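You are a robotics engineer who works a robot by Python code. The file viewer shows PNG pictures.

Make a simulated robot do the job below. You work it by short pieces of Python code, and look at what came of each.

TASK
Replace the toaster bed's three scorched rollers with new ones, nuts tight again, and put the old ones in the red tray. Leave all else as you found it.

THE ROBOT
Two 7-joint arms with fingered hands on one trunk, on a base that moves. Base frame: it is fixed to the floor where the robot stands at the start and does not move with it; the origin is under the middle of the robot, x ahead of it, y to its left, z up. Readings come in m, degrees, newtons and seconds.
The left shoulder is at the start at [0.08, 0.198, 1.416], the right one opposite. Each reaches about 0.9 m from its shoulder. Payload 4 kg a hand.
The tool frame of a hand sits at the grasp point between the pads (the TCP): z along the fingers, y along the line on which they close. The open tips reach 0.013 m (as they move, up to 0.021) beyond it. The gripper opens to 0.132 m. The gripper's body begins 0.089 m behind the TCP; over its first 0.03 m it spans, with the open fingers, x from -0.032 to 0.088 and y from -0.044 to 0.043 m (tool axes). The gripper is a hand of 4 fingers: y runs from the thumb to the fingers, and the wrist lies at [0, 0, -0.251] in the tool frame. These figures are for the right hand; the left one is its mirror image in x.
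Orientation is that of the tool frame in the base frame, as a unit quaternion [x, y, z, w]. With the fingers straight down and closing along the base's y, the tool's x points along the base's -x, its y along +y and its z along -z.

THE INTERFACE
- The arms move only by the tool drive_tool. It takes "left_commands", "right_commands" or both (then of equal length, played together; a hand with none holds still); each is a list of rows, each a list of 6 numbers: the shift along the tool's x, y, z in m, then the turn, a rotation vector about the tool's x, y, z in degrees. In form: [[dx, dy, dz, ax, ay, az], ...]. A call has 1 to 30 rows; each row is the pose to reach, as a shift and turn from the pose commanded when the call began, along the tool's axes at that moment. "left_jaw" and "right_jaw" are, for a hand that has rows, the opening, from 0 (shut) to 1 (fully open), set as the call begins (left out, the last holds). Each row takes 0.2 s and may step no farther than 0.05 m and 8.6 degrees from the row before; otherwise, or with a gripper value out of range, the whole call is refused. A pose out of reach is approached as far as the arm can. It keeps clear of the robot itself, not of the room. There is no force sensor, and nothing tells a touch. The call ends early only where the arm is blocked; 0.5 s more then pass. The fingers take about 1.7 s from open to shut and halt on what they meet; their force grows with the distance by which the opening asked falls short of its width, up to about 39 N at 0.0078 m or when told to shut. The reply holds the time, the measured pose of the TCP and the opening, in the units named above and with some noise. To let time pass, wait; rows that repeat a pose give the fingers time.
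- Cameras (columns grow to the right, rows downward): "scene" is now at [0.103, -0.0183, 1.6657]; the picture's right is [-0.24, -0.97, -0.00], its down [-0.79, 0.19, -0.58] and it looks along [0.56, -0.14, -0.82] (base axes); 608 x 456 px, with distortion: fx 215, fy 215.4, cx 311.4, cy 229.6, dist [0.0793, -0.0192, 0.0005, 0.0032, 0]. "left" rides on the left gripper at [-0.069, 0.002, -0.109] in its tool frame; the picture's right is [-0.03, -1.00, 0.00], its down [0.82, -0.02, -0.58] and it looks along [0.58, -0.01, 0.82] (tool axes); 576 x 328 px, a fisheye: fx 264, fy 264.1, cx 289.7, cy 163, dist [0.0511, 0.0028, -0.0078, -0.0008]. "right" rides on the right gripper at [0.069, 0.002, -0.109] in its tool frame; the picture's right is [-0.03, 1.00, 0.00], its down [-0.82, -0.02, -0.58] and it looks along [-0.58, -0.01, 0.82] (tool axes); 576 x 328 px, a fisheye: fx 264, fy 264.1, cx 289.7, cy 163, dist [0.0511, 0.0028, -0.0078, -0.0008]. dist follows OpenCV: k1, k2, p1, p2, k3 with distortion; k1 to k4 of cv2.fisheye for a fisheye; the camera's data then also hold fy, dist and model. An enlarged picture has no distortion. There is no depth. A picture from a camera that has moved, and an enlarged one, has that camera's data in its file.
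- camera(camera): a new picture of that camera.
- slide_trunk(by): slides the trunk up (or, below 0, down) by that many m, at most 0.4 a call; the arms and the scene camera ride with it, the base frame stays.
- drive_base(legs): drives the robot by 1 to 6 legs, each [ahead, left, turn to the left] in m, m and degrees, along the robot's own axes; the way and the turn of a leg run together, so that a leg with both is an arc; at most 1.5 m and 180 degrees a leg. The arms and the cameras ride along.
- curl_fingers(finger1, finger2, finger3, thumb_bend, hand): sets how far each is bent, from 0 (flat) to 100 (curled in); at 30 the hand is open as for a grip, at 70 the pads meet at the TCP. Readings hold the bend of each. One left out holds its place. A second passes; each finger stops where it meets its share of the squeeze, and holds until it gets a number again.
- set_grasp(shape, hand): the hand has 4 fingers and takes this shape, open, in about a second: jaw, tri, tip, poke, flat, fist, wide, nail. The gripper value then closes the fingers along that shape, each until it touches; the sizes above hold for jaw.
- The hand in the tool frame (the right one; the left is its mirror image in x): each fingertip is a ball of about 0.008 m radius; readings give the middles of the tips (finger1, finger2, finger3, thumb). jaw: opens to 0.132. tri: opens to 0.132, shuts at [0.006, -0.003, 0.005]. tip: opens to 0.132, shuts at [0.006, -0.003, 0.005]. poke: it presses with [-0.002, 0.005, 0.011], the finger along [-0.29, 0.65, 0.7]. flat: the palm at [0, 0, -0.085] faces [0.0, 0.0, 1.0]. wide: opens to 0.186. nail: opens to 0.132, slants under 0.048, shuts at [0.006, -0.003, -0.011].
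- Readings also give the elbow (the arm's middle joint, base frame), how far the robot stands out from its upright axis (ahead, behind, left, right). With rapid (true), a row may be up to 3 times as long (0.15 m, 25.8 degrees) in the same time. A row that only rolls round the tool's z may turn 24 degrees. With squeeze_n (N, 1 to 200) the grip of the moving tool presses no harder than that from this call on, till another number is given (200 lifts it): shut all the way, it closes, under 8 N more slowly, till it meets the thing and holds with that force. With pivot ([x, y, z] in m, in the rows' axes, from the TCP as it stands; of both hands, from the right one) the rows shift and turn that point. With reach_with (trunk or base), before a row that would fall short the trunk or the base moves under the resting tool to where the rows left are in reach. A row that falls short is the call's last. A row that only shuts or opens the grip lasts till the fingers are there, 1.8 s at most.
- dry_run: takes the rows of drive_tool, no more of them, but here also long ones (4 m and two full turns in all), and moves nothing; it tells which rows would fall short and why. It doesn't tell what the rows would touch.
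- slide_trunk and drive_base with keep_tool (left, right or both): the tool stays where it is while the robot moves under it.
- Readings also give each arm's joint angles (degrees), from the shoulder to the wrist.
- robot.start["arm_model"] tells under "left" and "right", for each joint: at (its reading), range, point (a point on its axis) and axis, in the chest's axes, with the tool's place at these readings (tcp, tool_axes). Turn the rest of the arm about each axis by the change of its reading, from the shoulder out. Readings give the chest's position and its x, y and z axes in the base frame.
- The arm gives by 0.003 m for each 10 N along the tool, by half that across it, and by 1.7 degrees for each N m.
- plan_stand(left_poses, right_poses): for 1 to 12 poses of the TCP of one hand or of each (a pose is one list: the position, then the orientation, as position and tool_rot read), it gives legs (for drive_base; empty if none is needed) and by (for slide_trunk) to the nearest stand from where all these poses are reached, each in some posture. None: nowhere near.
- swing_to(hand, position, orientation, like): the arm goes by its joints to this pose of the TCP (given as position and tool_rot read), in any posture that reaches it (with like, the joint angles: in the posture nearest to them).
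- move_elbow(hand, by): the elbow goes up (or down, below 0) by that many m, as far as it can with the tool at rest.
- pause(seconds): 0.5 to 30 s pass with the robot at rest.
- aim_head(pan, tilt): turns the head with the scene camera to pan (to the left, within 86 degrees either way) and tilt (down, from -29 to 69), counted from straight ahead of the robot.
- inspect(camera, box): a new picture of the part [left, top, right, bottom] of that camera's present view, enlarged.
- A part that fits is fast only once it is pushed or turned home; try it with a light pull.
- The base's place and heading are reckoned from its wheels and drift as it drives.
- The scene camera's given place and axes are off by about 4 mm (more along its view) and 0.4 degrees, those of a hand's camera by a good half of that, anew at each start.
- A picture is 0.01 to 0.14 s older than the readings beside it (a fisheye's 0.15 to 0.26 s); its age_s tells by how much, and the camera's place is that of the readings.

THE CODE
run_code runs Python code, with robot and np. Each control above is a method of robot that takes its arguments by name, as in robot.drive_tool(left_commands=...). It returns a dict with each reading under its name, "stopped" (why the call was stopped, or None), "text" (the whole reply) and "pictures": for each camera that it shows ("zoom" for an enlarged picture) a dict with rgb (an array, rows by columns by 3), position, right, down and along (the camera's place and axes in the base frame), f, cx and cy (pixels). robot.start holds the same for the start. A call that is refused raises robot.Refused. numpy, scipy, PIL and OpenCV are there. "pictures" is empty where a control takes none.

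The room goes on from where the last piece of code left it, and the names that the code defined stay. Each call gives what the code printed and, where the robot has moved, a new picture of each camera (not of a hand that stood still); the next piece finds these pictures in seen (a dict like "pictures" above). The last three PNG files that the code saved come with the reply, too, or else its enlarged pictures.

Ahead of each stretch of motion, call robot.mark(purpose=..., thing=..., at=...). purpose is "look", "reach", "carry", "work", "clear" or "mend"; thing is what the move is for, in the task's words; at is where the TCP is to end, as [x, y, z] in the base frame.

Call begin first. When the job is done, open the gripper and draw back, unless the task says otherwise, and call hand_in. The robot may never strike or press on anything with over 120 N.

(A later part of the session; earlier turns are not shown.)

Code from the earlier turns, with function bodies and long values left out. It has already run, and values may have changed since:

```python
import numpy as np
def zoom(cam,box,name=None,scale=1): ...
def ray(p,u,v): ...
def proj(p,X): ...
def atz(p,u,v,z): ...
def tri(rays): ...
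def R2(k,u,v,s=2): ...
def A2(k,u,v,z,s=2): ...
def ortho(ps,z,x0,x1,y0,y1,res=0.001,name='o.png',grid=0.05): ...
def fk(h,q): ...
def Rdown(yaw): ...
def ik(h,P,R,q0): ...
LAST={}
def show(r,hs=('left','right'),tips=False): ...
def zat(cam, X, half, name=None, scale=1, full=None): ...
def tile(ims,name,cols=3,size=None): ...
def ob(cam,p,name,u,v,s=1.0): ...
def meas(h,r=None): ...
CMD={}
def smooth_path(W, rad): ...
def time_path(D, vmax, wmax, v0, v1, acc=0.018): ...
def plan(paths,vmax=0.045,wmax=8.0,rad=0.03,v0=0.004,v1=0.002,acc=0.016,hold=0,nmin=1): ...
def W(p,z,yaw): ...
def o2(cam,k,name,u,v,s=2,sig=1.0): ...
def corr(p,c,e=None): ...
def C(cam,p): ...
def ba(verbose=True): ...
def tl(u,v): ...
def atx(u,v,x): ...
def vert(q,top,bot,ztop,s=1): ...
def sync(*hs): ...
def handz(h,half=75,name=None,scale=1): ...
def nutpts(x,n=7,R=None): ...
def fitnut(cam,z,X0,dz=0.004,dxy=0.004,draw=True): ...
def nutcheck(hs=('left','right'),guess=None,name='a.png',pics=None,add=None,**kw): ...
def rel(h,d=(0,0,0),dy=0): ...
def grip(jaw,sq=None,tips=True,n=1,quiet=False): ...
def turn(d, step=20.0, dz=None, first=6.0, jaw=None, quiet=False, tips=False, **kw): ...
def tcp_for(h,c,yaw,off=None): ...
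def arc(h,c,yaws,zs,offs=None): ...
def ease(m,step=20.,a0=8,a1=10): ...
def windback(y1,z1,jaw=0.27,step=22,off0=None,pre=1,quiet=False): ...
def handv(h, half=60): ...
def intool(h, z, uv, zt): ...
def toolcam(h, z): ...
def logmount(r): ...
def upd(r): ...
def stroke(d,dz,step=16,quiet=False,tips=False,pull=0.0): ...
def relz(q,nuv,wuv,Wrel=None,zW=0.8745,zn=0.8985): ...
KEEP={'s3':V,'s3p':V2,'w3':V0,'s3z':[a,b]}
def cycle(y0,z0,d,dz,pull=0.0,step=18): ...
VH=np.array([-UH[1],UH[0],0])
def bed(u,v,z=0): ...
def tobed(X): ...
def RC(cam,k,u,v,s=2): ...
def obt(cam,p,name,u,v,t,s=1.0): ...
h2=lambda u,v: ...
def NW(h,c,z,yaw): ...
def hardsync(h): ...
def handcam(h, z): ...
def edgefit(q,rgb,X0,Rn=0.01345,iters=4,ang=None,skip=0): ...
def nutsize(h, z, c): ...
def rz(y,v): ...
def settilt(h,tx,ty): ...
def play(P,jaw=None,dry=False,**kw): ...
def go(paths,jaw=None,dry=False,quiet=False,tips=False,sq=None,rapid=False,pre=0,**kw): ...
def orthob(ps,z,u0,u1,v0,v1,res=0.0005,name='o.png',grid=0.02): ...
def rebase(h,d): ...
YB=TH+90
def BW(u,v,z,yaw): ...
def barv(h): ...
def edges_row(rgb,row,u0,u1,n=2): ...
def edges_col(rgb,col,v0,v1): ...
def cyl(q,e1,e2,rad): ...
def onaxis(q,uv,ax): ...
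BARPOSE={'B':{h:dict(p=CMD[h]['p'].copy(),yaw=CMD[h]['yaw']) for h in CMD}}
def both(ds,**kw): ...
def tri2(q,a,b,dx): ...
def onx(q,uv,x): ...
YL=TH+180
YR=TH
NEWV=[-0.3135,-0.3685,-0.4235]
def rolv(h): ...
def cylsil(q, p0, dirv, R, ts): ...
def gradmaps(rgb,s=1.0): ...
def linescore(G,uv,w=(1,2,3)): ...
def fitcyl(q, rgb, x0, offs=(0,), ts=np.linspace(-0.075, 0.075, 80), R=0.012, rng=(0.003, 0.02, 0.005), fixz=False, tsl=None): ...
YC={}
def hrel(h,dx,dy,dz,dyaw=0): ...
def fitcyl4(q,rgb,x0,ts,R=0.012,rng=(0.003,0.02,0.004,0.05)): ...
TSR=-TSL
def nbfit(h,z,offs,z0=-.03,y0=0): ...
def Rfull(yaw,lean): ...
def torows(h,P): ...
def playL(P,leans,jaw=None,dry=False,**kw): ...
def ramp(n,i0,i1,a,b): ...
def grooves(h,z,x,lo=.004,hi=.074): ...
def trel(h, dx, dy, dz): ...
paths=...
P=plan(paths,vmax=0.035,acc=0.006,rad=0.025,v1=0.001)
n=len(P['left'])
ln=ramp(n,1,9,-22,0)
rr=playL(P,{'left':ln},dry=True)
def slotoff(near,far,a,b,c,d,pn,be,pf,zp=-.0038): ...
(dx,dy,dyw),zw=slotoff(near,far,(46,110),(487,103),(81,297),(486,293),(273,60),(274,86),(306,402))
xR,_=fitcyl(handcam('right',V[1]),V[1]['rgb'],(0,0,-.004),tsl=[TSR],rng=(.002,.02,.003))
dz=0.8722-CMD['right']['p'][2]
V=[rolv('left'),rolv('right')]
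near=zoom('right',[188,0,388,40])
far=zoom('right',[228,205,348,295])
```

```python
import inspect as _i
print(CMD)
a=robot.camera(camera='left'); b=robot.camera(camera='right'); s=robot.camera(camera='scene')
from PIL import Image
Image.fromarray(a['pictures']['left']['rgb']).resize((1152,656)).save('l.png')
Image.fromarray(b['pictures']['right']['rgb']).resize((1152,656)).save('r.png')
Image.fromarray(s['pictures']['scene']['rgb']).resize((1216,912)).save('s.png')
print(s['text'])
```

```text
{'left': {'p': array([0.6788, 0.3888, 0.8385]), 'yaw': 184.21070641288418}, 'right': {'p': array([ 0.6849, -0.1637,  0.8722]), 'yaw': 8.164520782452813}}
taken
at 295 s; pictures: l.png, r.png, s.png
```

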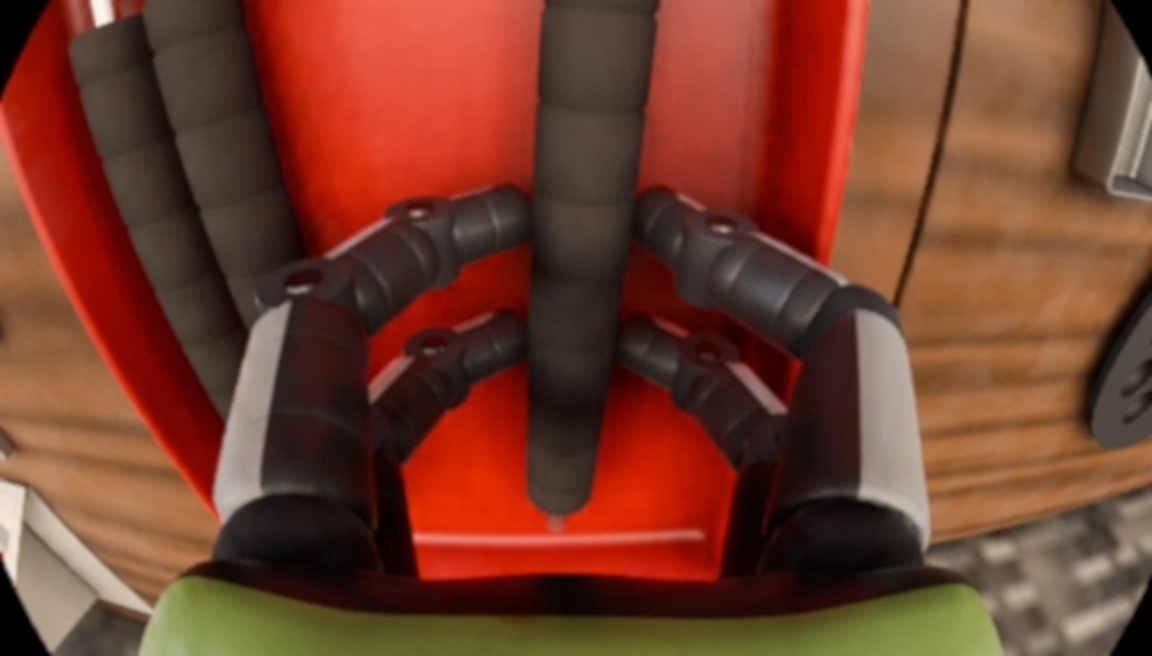

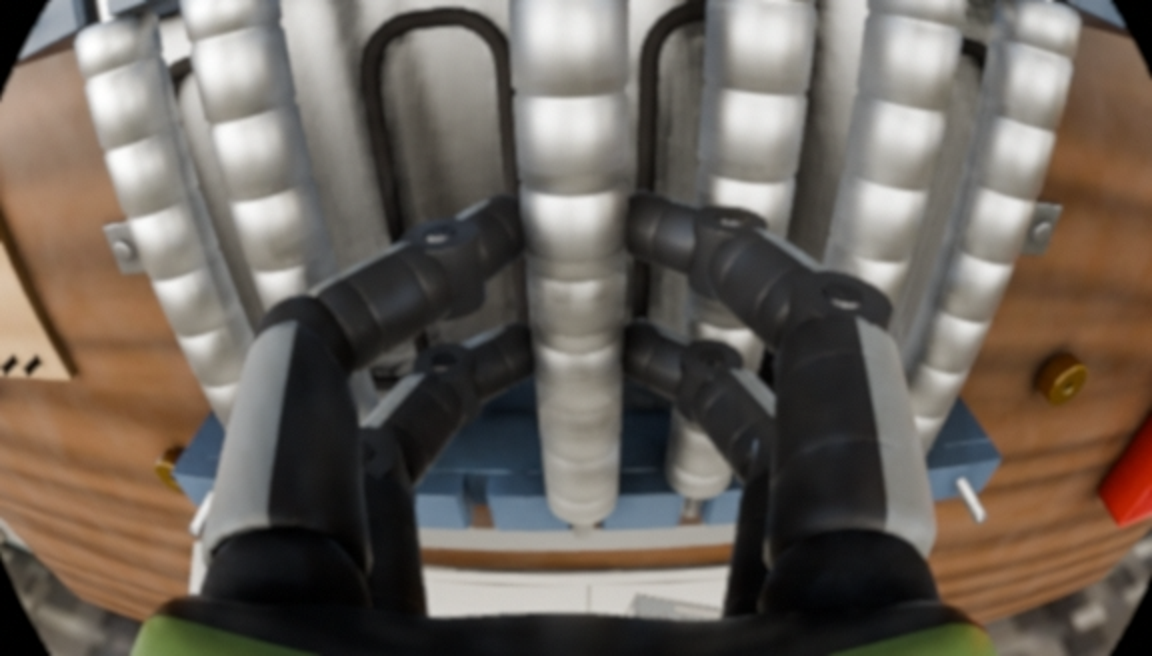

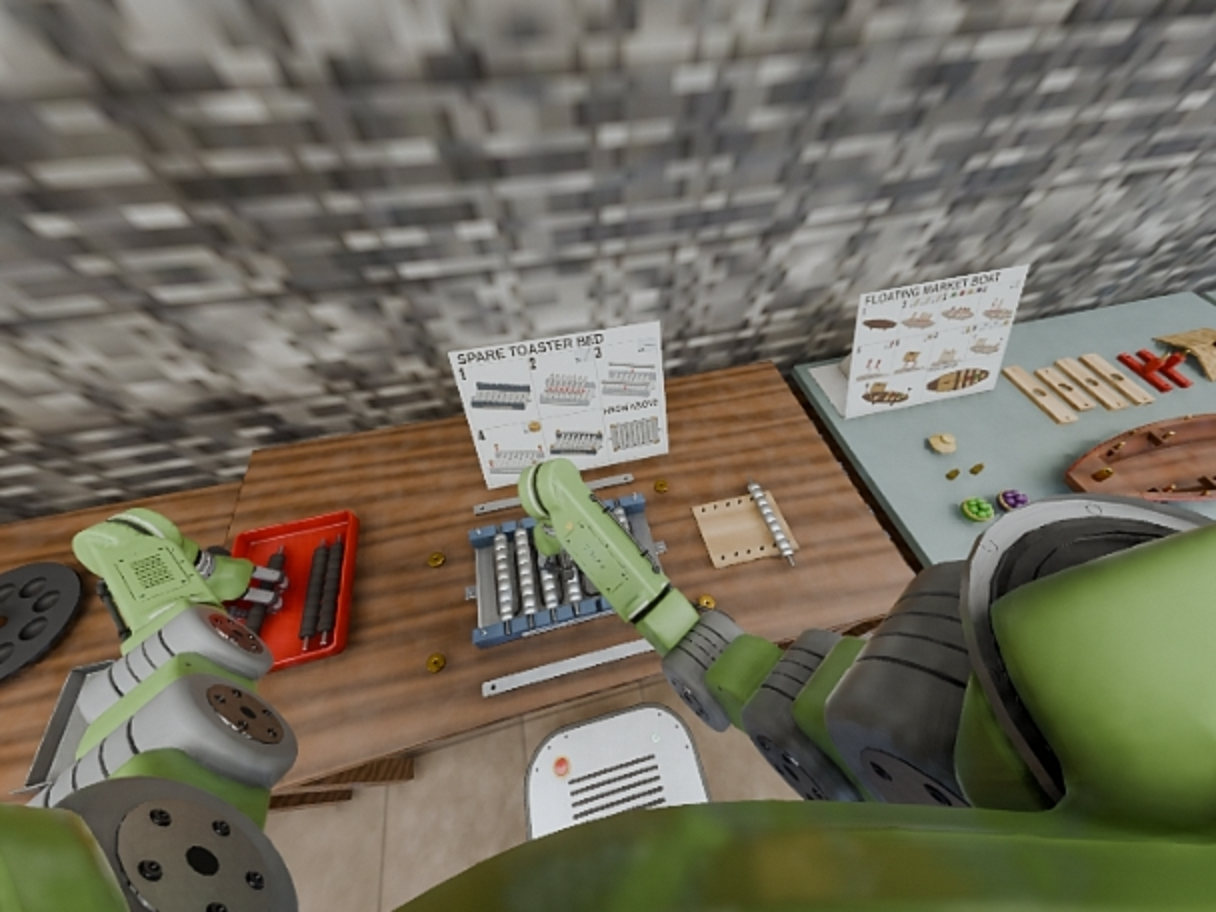

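```python
print(LAST['left_opening'] if 'left_opening' in LAST else [k for k in LAST])
robot.mark(purpose='clear',thing='new roller in its slot; scorched roller in the red tray',at=[float(x) for x in rel('right',(0,0,.003))[:3]])
r=play({h:np.array([rel(h,(0,0,.0015)),rel(h,(0,0,.003)),rel(h,(0,0,.003))]) for h in('left','right')},{'right':0.235,'left':0.26})
near=zoom('right',[188,0,388,40]); far=zoom('right',[228,205,348,295]); L=rolv('left')
tile([near,far,L],'a.png',cols=3)
```

```text
['stopped', 'time_s', 'left_position', 'left_tool_rot', 'left_gripper_width', 'left_shape', 'left_bend', 'left_fingertips', 'left_joint angles', 'left_elbow', 'right_position', 'right_tool_rot', 'right_gripper_width', 'right_shape', 'right_bend', 'right_fingertips', 'right_joint angles', 'right_elbow', 'trunk travel left (down, up)', 'robot x, y, heading', 'stands out', 'chest position', 'chest axes', 'head pan, tilt', "left joints allow a turn about the tool's z of", "right joints allow a turn about the tool's z of", 'stopped in row 7 (left hand)']
left p [0.6777 0.3883 0.8406] yaw -175.4 tilt(0.34,0.01) w 0.0339 j [40.0, 42.6, -0.2, 38.1, 151.1, 96.2, 17.3] | err mm [-1.1 -0.5 -0.9] yaw 0.38
right p [ 0.6864 -0.1644  0.8765] yaw 8.3 tilt(-0.01,0.11) w 0.0308 j [-29.5, 5.7, 11.4, 87.4, 132.1, 131.6, 71.3] | err mm [ 1.5 -0.7  1.3] yaw 0.10
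t 296.0 chest [0.2595, -0.2267, 1.405]
at 296 s; pictures: scene, right, left, a.png
```

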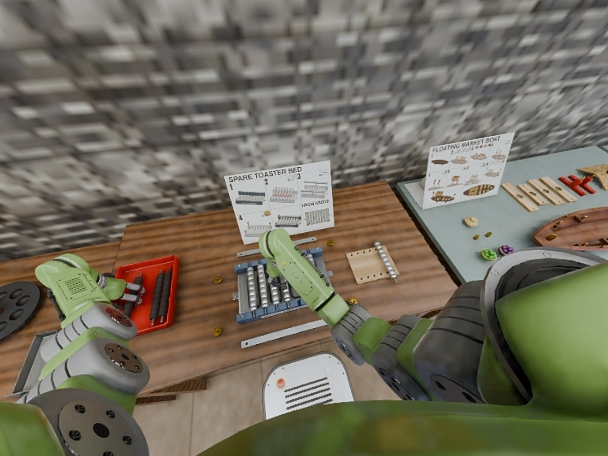

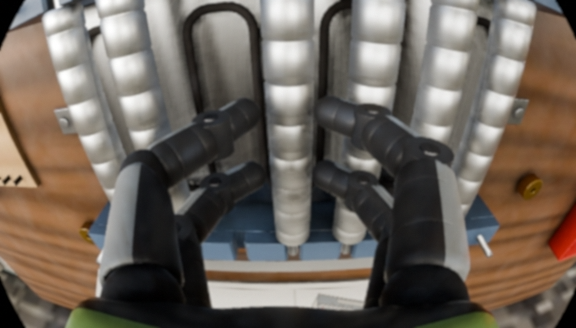

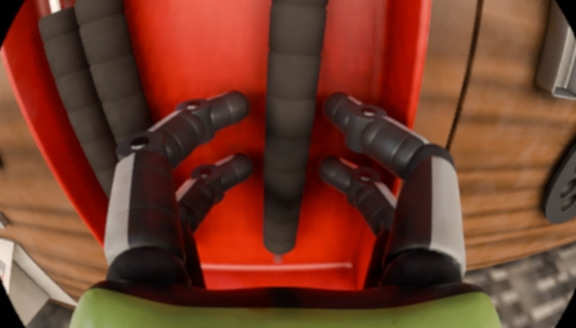

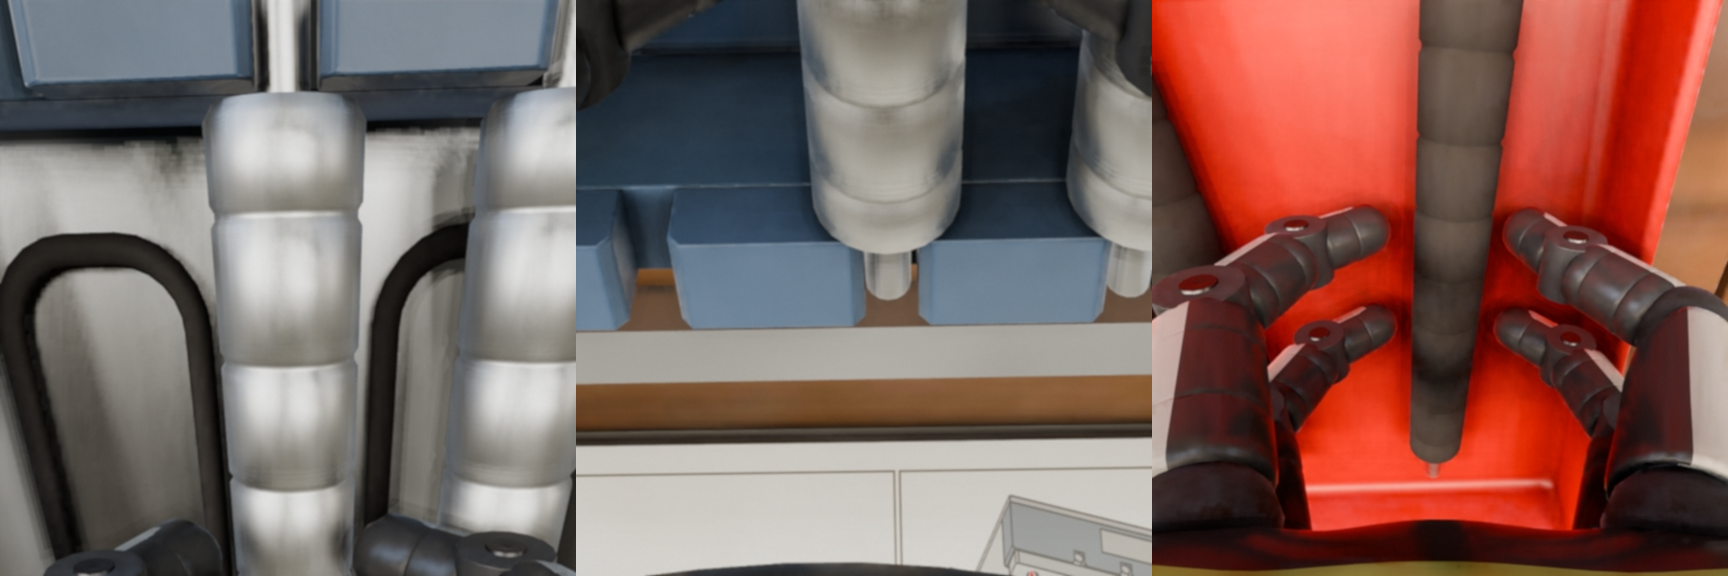

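```python
print(NEWV,TSR if 'TSR' in globals() else None, {k:v for k,v in BARPOSE.items()})
paths={'right':[rel('right',(0,0,.042)),BW(0.001,NEWV[2],0.917,YR),BW(0.001,NEWV[2],0.872,YR)],
       'left':[rel('left',(0,0,.075)),BW(0.15,0.30,0.925,YB+10)]}
go(paths,dry=True)
```

```text
[-0.3135, -0.3685, -0.4235] [-0.026  -0.0269 -0.0277 -0.0286 -0.0294 -0.0303 -0.0311 -0.032  -0.0329 -0.0337 -0.0346 -0.0354 -0.0363 -0.0371 -0.038  -0.0389 -0.0397 -0.0406
 -0.0414 -0.0423 -0.0431 -0.044  -0.0449 -0.0457 -0.0466 -0.0474 -0.0483 -0.0491 -0.05   -0.0509 -0.0517 -0.0526 -0.0534 -0.0543 -0.0551 -0.056
 -0.0569 -0.0577 -0.0586 -0.0594 -0.0603 -0.0611 -0.062  -0.0629 -0.0637 -0.0646 -0.0654 -0.0663 -0.0671 -0.068   0.048   0.049   0.05    0.051
  0.052   0.053   0.054   0.055   0.056   0.057   0.058   0.059   0.06    0.061   0.062   0.063   0.064   0.065   0.066   0.067   0.068   0.069
  0.07    0.071   0.072 ] {'B': {'left': {'p': array([ 0.7602, -0.0288,  0.8808]), 'yaw': 98.21070641288418}, 'right': {'p': array([ 0.7945, -0.2664,  0.8808]), 'yaw': 98.21070641288418}}, 'Bt': {'left': {'p': array([ 0.8364, -0.0178,  0.8313]), 'yaw': 98.21070641288418}, 'right': {'p': array([ 0.8707, -0.2554,  0.8313]), 'yaw': 98.21070641288418}}, 'F': {'left': {'p': array([ 0.5722, -0.056 ,  0.8803]), 'yaw': 98.21070641288418}, 'right': {'p': array([ 0.6074, -0.2934,  0.8786]), 'yaw': 98.21070641288418}}, 'Ft': {'left': {'p': array([ 0.495 , -0.0671,  0.8333]), 'yaw': 98.21070641288418}, 'right': {'p': array([ 0.5302, -0.3045,  0.8331]), 'yaw': 98.21070641288418}}}
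14 rows: every row is in reach
left fingertips at the last pose, as now bent (base frame): [[0.758, 0.166, 0.921], [0.77, 0.132, 0.921], [0.818, 0.148, 0.921], [0.806, 0.183, 0.92]]
right fingertips at the last pose, as now bent (base frame): [[0.724, -0.56, 0.867], [0.76, -0.555, 0.867], [0.766, -0.599, 0.867], [0.73, -0.604, 0.867]]
at 296 s; pictures: scene
```

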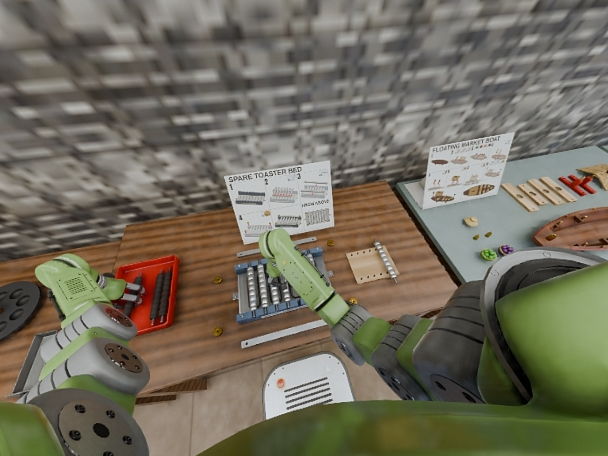

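```python
robot.mark(purpose='reach',thing='third new roller (left hand: back retaining bar)',at=[float(x) for x in bed(0.001,NEWV[2],0.872)])
r=go(paths,jaw={'right':0.235,'left':0.26})
V=rolv('right');x,im=fitcyl(handcam('right',V),V['rgb'],(0,0,-.034),tsl=[np.linspace(-.068,.07,70)]);cx=grooves('right',V,x)
Image.fromarray(im).save('a.png')
```

```text
right p [ 0.7461 -0.5802  0.8723] yaw 8.3 tilt(-0.02,0.23) w 0.0315 j [32.0, 4.0, 18.8, 79.4, 134.4, 128.1, 12.0] | err mm [ 1.3 -0.   0.3] yaw 0.05
left p [0.7882 0.1567 0.9251] yaw 108.4 tilt(0.20,0.28) w 0.0339 j [12.3, 20.2, 24.9, 56.2, 135.4, 125.9, -46.6] | err mm [-0.8 -0.5  0.1] yaw 0.18
t 299.9 chest [0.2602, -0.2283, 1.4036]
cyl y -0.7 mm, yaw -0.02 deg, z -32.8 mm, score 4.25
grooves [-10.1 -30.1 -50.  -69.8] centre x -0.0
at 300 s; pictures: scene, right, left, a.png
```

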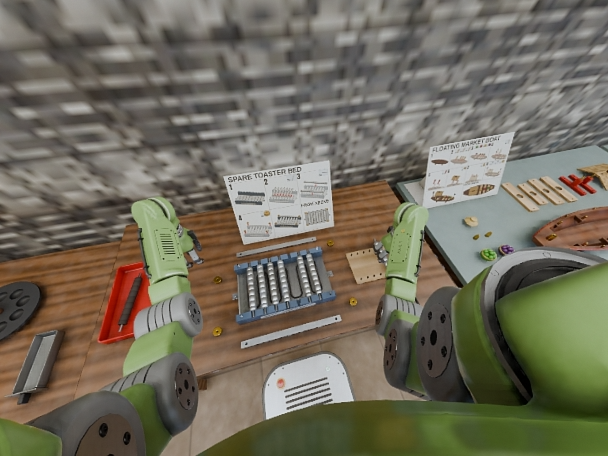

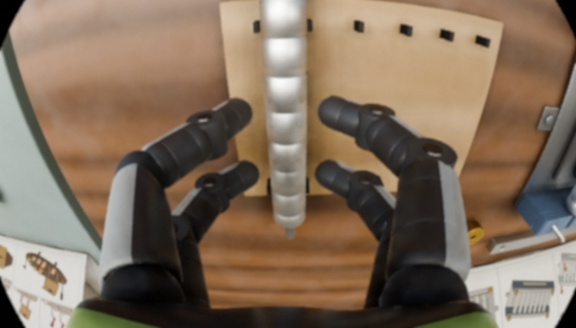

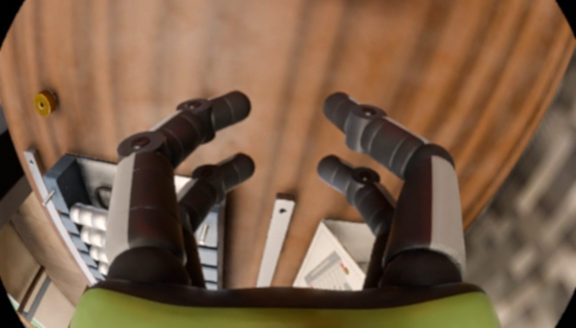

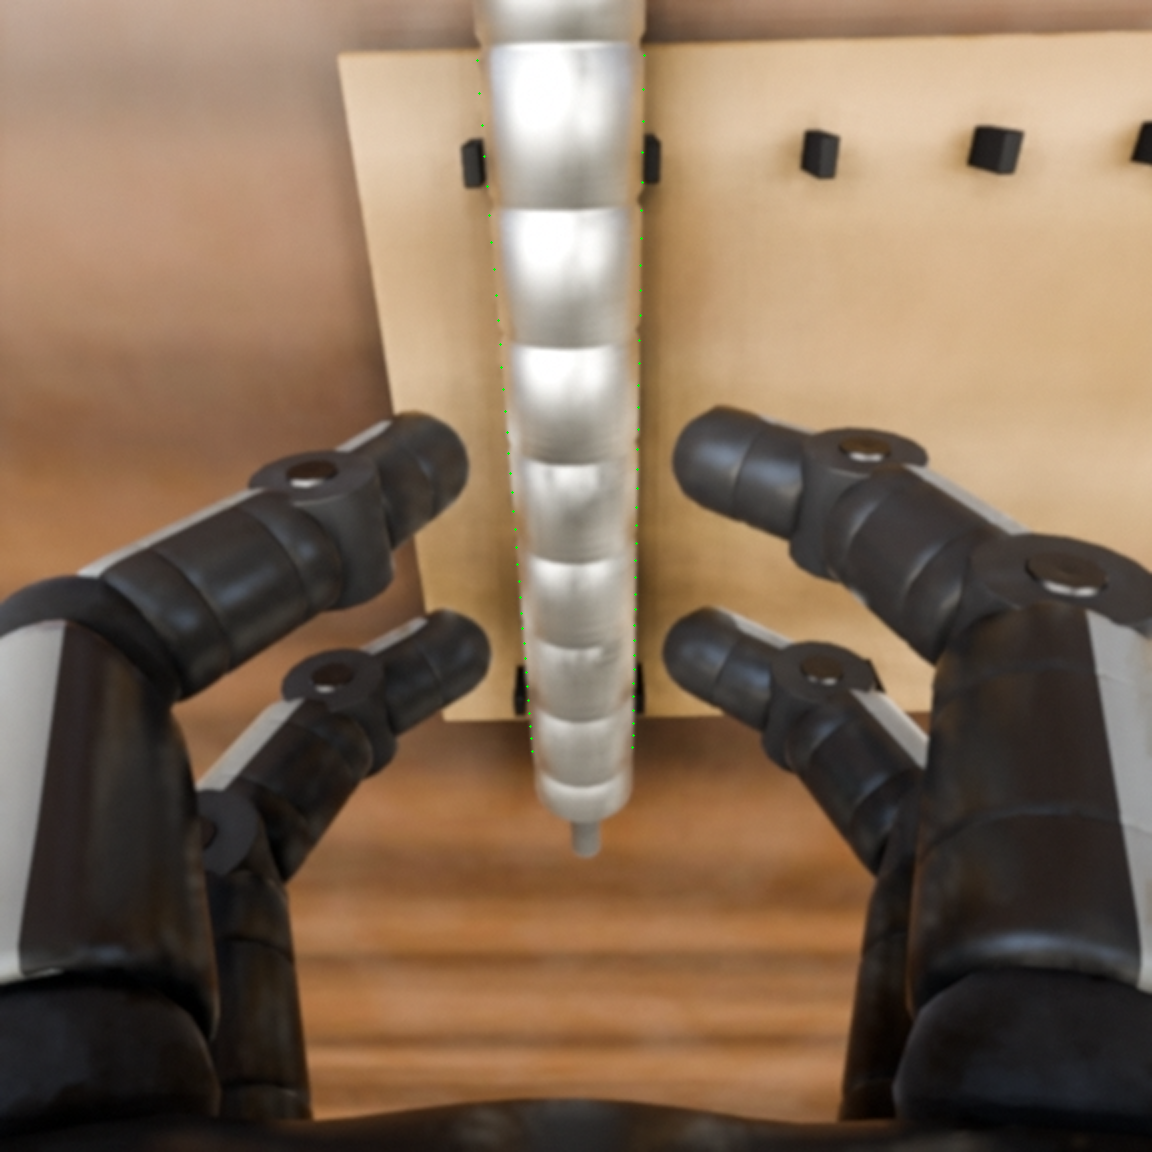

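```python
robot.mark(purpose='reach',thing='third new roller',at=[float(v) for v in hrel('right',cx,x[0]-YC['right'],-0.0283)[:3]])
r=go({'right':[hrel('right',cx,x[0]-YC['right'],-0.0283)]})
V=rolv('right');x,im=fitcyl(handcam('right',V),V['rgb'],(0,0,-.005),tsl=[TSR]);cx=grooves('right',V,x)
Image.fromarray(im).save('a.png')
```

```text
right p [ 0.7455 -0.5809  0.8437] yaw 8.3 tilt(-0.13,0.22) w 0.0315 j [32.1, 5.5, 15.0, 77.0, 138.8, 120.7, 16.5] | err mm [ 0.6 -0.2  0. ] yaw 0.05
t 300.9 chest [0.2603, -0.2285, 1.4036]
cyl y -1.1 mm, yaw -0.00 deg, z -5.6 mm, score 3.72
grooves [-10.7 -30.5 -50.5 -70.3] centre x -0.5
at 301 s; pictures: scene, right, a.png
```

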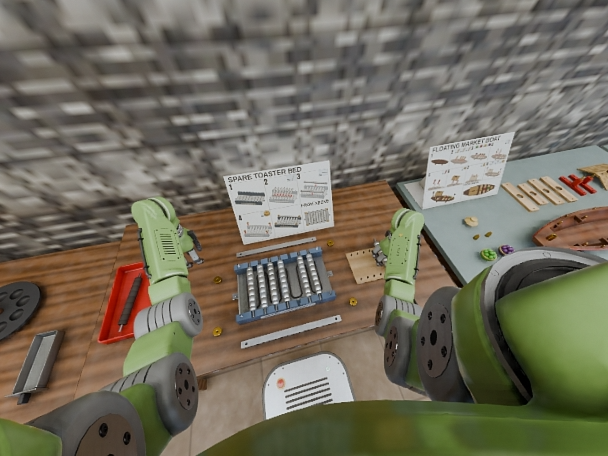

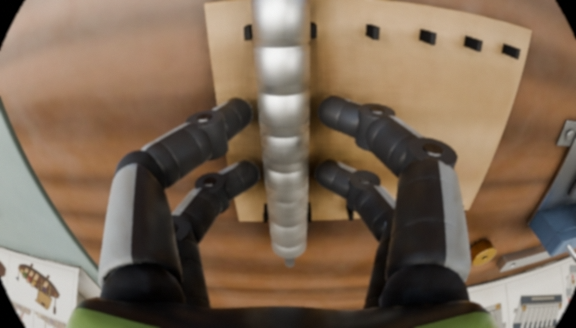

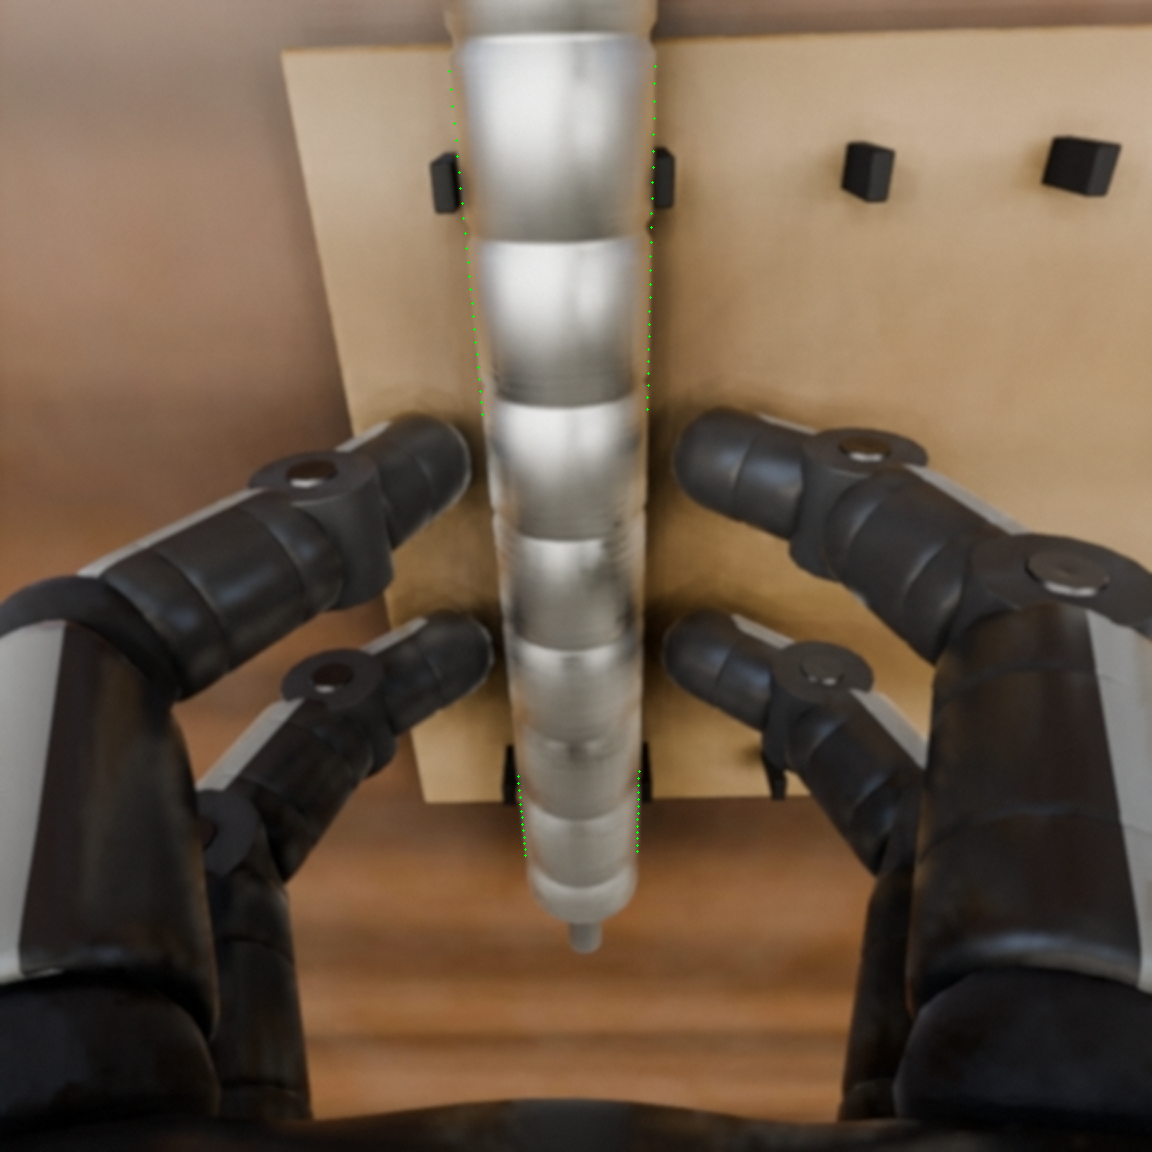

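```python
robot.mark(purpose='reach',thing='third new roller',at=[float(v) for v in hrel('right',-.0004,-.0008,-0.0005)[:3]])
w=hrel('right',-.0004,-.0008,-0.0005)
r=play({'right':np.array([w,w,w])},{'right':0},squeeze_n=20,tips=True)
V=rolv('right');x,im=fitcyl(handcam('right',V),V['rgb'],(0,0,-.005),tsl=[TSR]);cx=grooves('right',V,x)
Image.fromarray(im).save('a.png')
```

```text
right p [ 0.746  -0.5816  0.8425] yaw 8.3 tilt(-0.13,0.22) w 0.0180 j [32.2, 5.6, 14.9, 76.9, 139.0, 120.4, 16.5] | err mm [ 1.4 -0.  -0.7] yaw 0.05
    tips [[0.0173, 0.0173, 0.0044], [-0.0174, 0.0171, 0.0051], [-0.0183, -0.0156, 0.0053], [0.0171, -0.016, 0.0048]] bend [65.0, 65.0, 65.0, 65.0]
t 302.0 chest [0.2604, -0.2286, 1.4035]
cyl y -0.2 mm, yaw -0.11 deg, z -4.3 mm, score 3.93
grooves [-10.  -30.  -49.8 -69.6] centre x 0.2
at 302 s; pictures: scene, right, a.png
```

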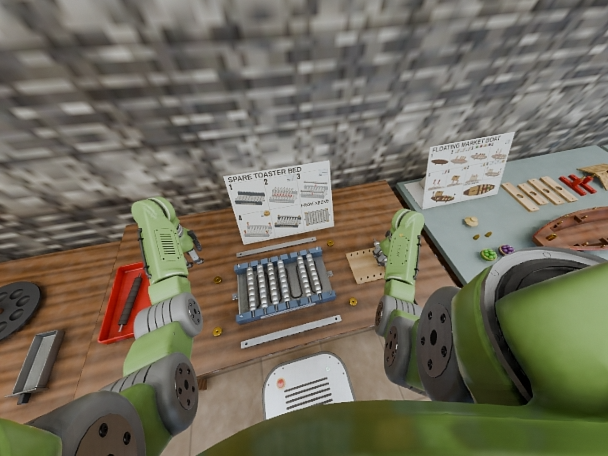

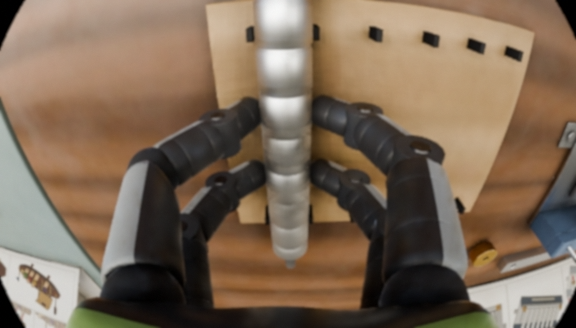

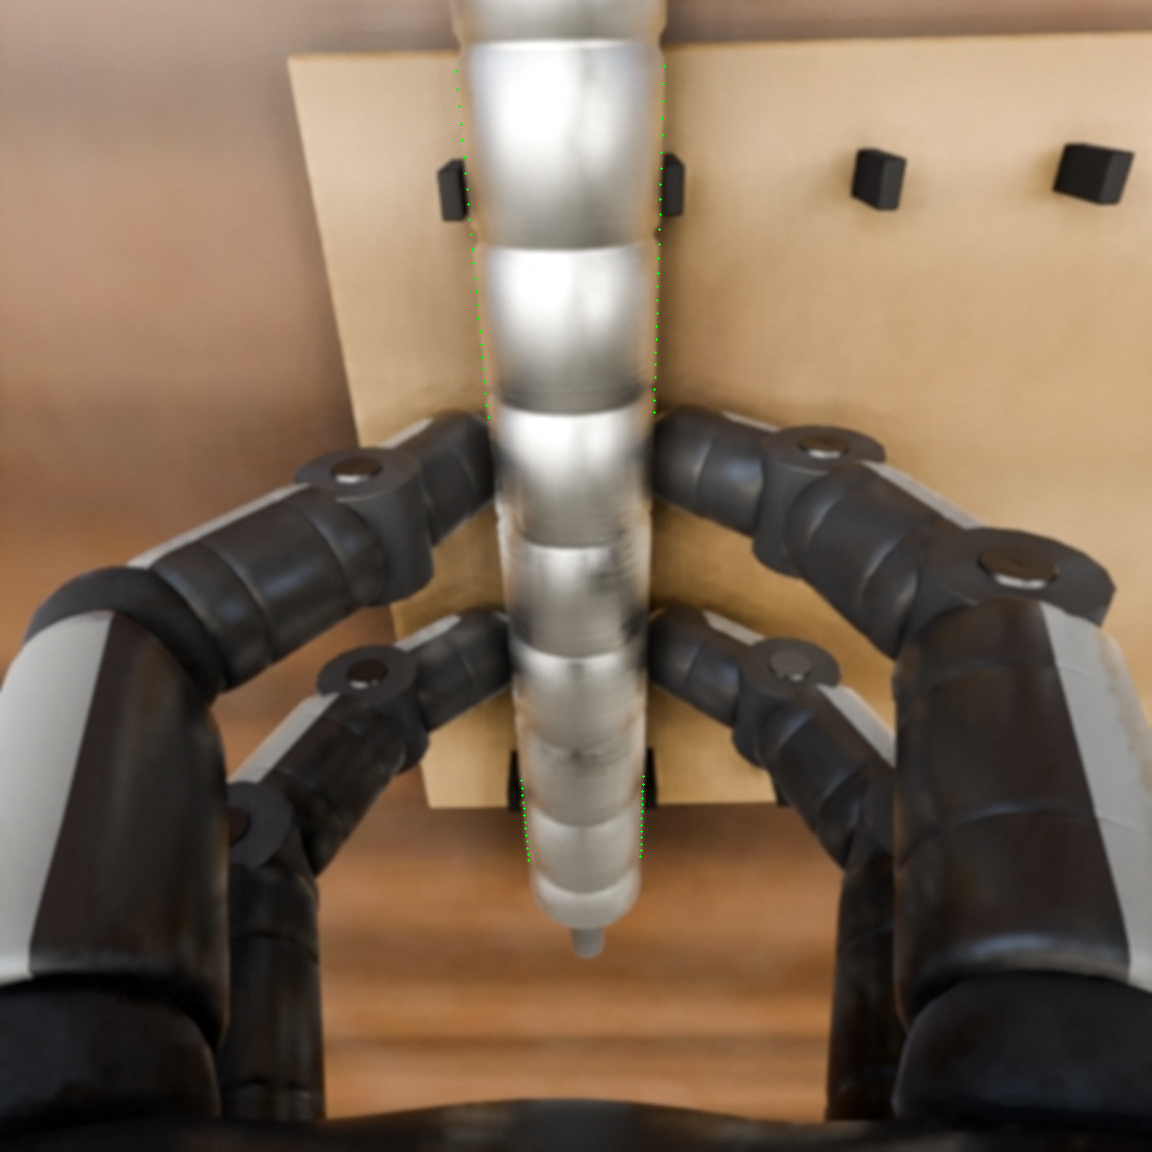

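```python
T=np.array([0.6849,-0.1637,0.889])-0.04*VH
robot.mark(purpose='carry',thing='third new roller',at=[float(T[0]),float(T[1]),0.872])
r=go({'right':[rel('right',(0,0,.082)),[T[0],T[1],0.925,8.165],[T[0],T[1],0.889,8.165]]},vmax=0.036,acc=0.011)
V=rolv('right');x,im=fitcyl(handcam('right',V),V['rgb'],(0,0,-.005),tsl=[TSR]);cx=grooves('right',V,x)
near=zoom('right',[188,0,388,40],'n.png'); far=zoom('right',[228,195,348,285],'f.png')
```

```text
right p [ 0.6919 -0.2052  0.8892] yaw 8.3 tilt(-0.02,0.23) w 0.0185 j [-24.4, 1.4, 13.9, 92.2, 128.3, 137.1, 62.3] | err mm [ 1.3 -1.9  0.2] yaw 0.10
t 306.5 chest [0.2601, -0.2271, 1.4041]
cyl y -0.0 mm, yaw -0.38 deg, z -2.6 mm, score 4.02
grooves [ -9.3 -29.4 -49.6 -69.6] centre x 0.5
at 306 s; pictures: scene, right, n.png, f.png
```

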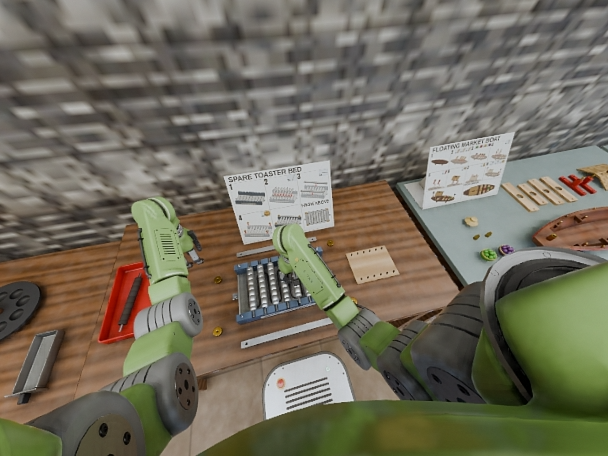

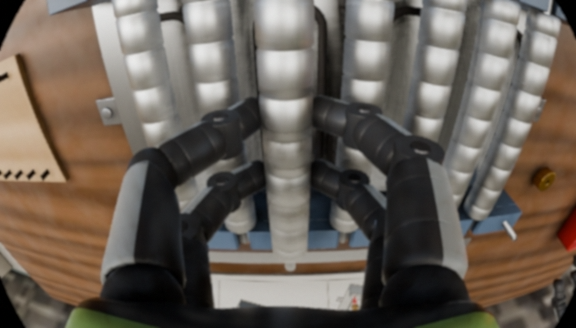

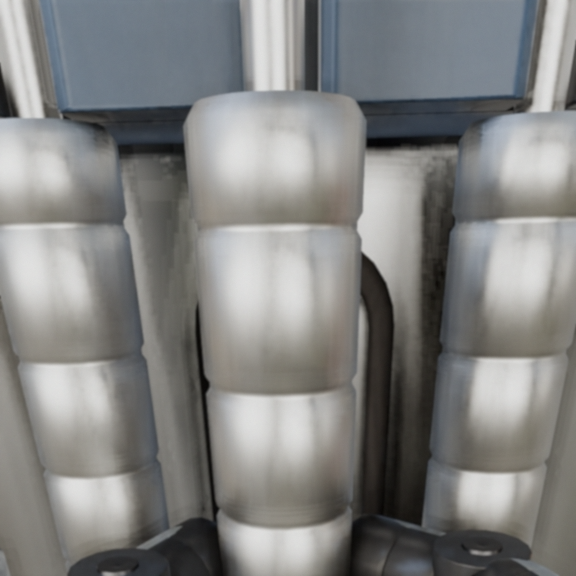

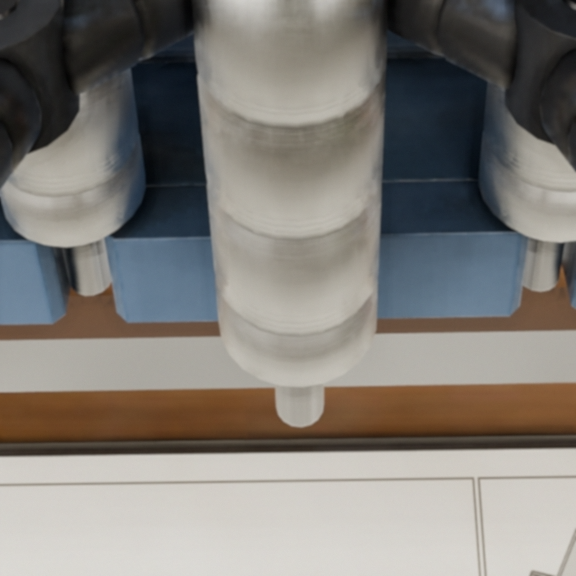

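```python
o,zw=slotoff(near,far,(52,108),(531,98),(116,320),(521,316),(272,60),(275,91),(300,408),zp=-.0028)
Image.fromarray(near['rgb'][:200]).resize((1728,600),Image.BICUBIC).save('n.png')
Image.fromarray(far['rgb'][200:450]).resize((1728,750),Image.BICUBIC).save('f.png')
```

```text
wall z -19.4 near span 71.6 slots [-84.4576   2.7332 -19.447 ] [105.7686   2.7651 -19.447 ] pins [-86.5525   0.4431  -2.8   ] [106.7136  -0.5129  -2.8   ] body end [-82.3028   0.8814   7.2   ]
dx,dy mm, dyaw 0.8452031619809175 2.784028085390221 0.29284955175171884
at 306 s; pictures: n.png, f.png
```

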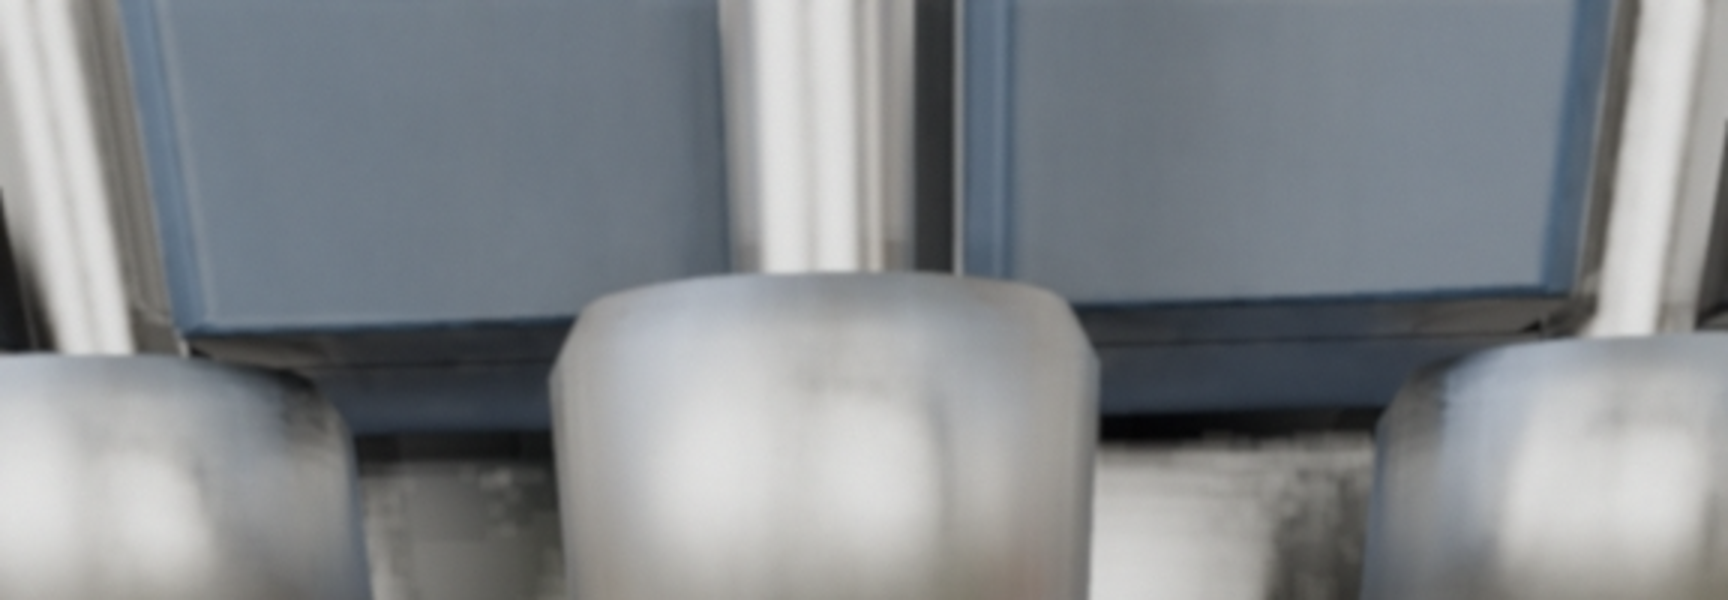

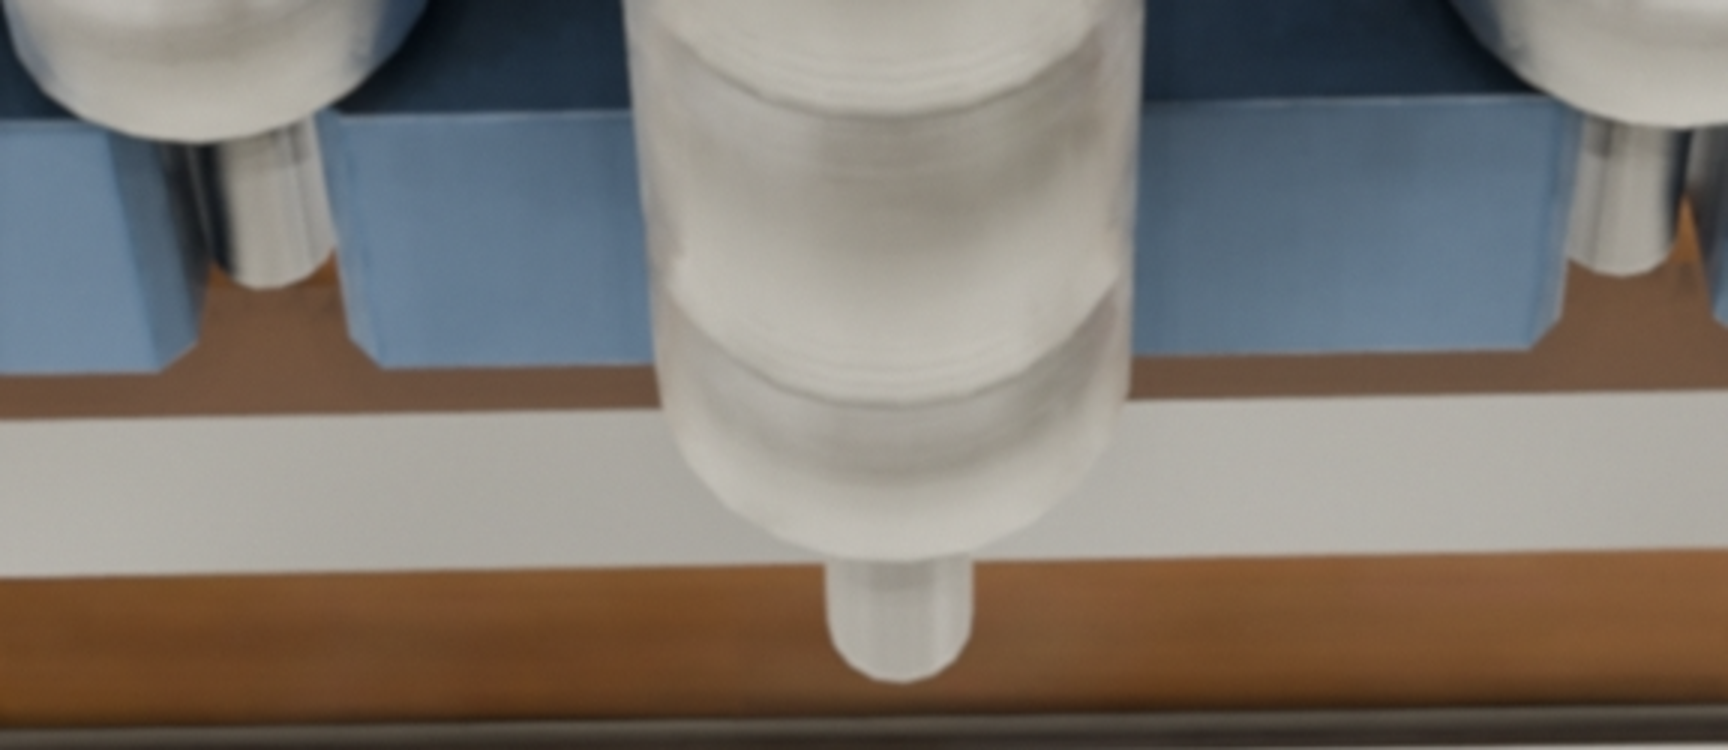

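```python
r=go({'right':[hrel('right',.0007,.0024,-.006,.25),hrel('right',.0007,.0024,-.0163,.25)]},vmax=.006,rad=.004)
near=zoom('right',[188,0,388,40]); far=zoom('right',[228,205,348,295]);tile([near,far],'a.png')
```

```text
right p [ 0.691  -0.2016  0.8756] yaw 8.3 tilt(0.22,0.13) w 0.0186 j [-24.8, 2.5, 11.6, 91.1, 131.4, 132.3, 66.0] | err mm [ 0.  -0.8  2.9] yaw -0.15
t 307.4 chest [0.2582, -0.2257, 1.4037]
at 307 s; pictures: scene, right, a.png
```

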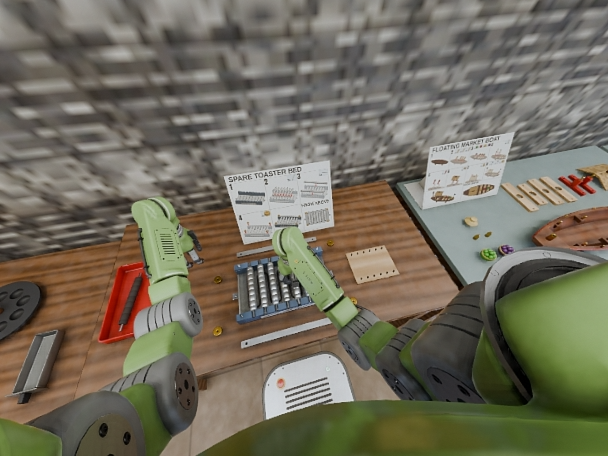

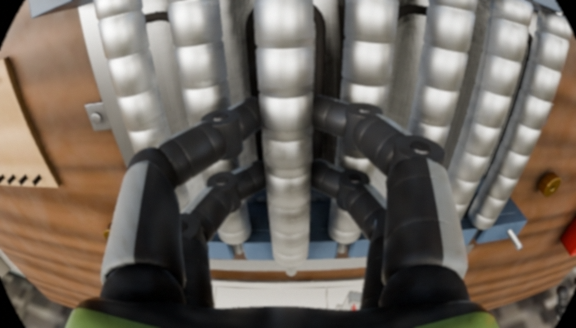

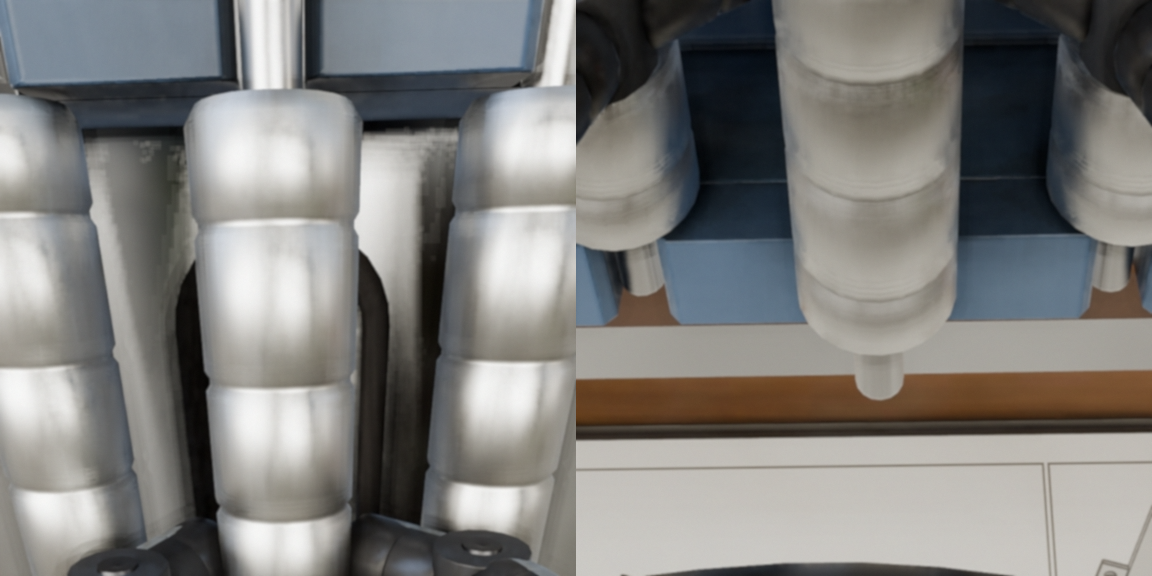

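```python
V=rolv('right')
qn=handcam('right',near);qf=handcam('right',far)
zw=-.008
c,d=(672-576,322),(1088-576,317)
for it in range(4):
    C_=atz(qf,*c,zw);D_=atz(qf,*d,zw);zw=qf['position'][2]+(zw-qf['position'][2])*0.0710/np.linalg.norm(C_-D_)
print('wall z',zw,(C_+D_)/2*1000)
for zp in(-.004,-.002,0,.002): print(zp,atz(qf,304,382,zp)*1000, 'w',np.linalg.norm(atz(qf,280,375,zp)-atz(qf,328,375,zp))*1000,'body w',np.linalg.norm(atz(qf,225,290,zp)-atz(qf,380,290,zp))*1000)
print('near',atz(qn,12,82,zw)*1000,atz(qn,533,70,zw)*1000,atz(qn,271,40,-.003)*1000)
Image.fromarray(V['rgb']).resize((1152,1152),Image.BICUBIC).save('a.png')
```

```text
wall z -0.009555110998910807 [106.3958   0.1457  -9.5551]
-0.004 [116.0465  -0.0034  -4.    ] w 8.18250509677819 body w 24.616592683565376
-0.002 [112.7828   0.0429  -2.    ] w 8.037988220139049 body w 24.1818220300735
0 [109.519    0.0892   0.    ] w 7.893471343499907 body w 23.74705137658163
0.002 [106.2553   0.1355   2.    ] w 7.7489544668607655 body w 23.31228072308976
near [-86.2187 -35.1267  -9.5551] [-85.875   35.5016  -9.5551] [-88.4081   0.3885  -3.    ]
at 307 s; pictures: a.png
```

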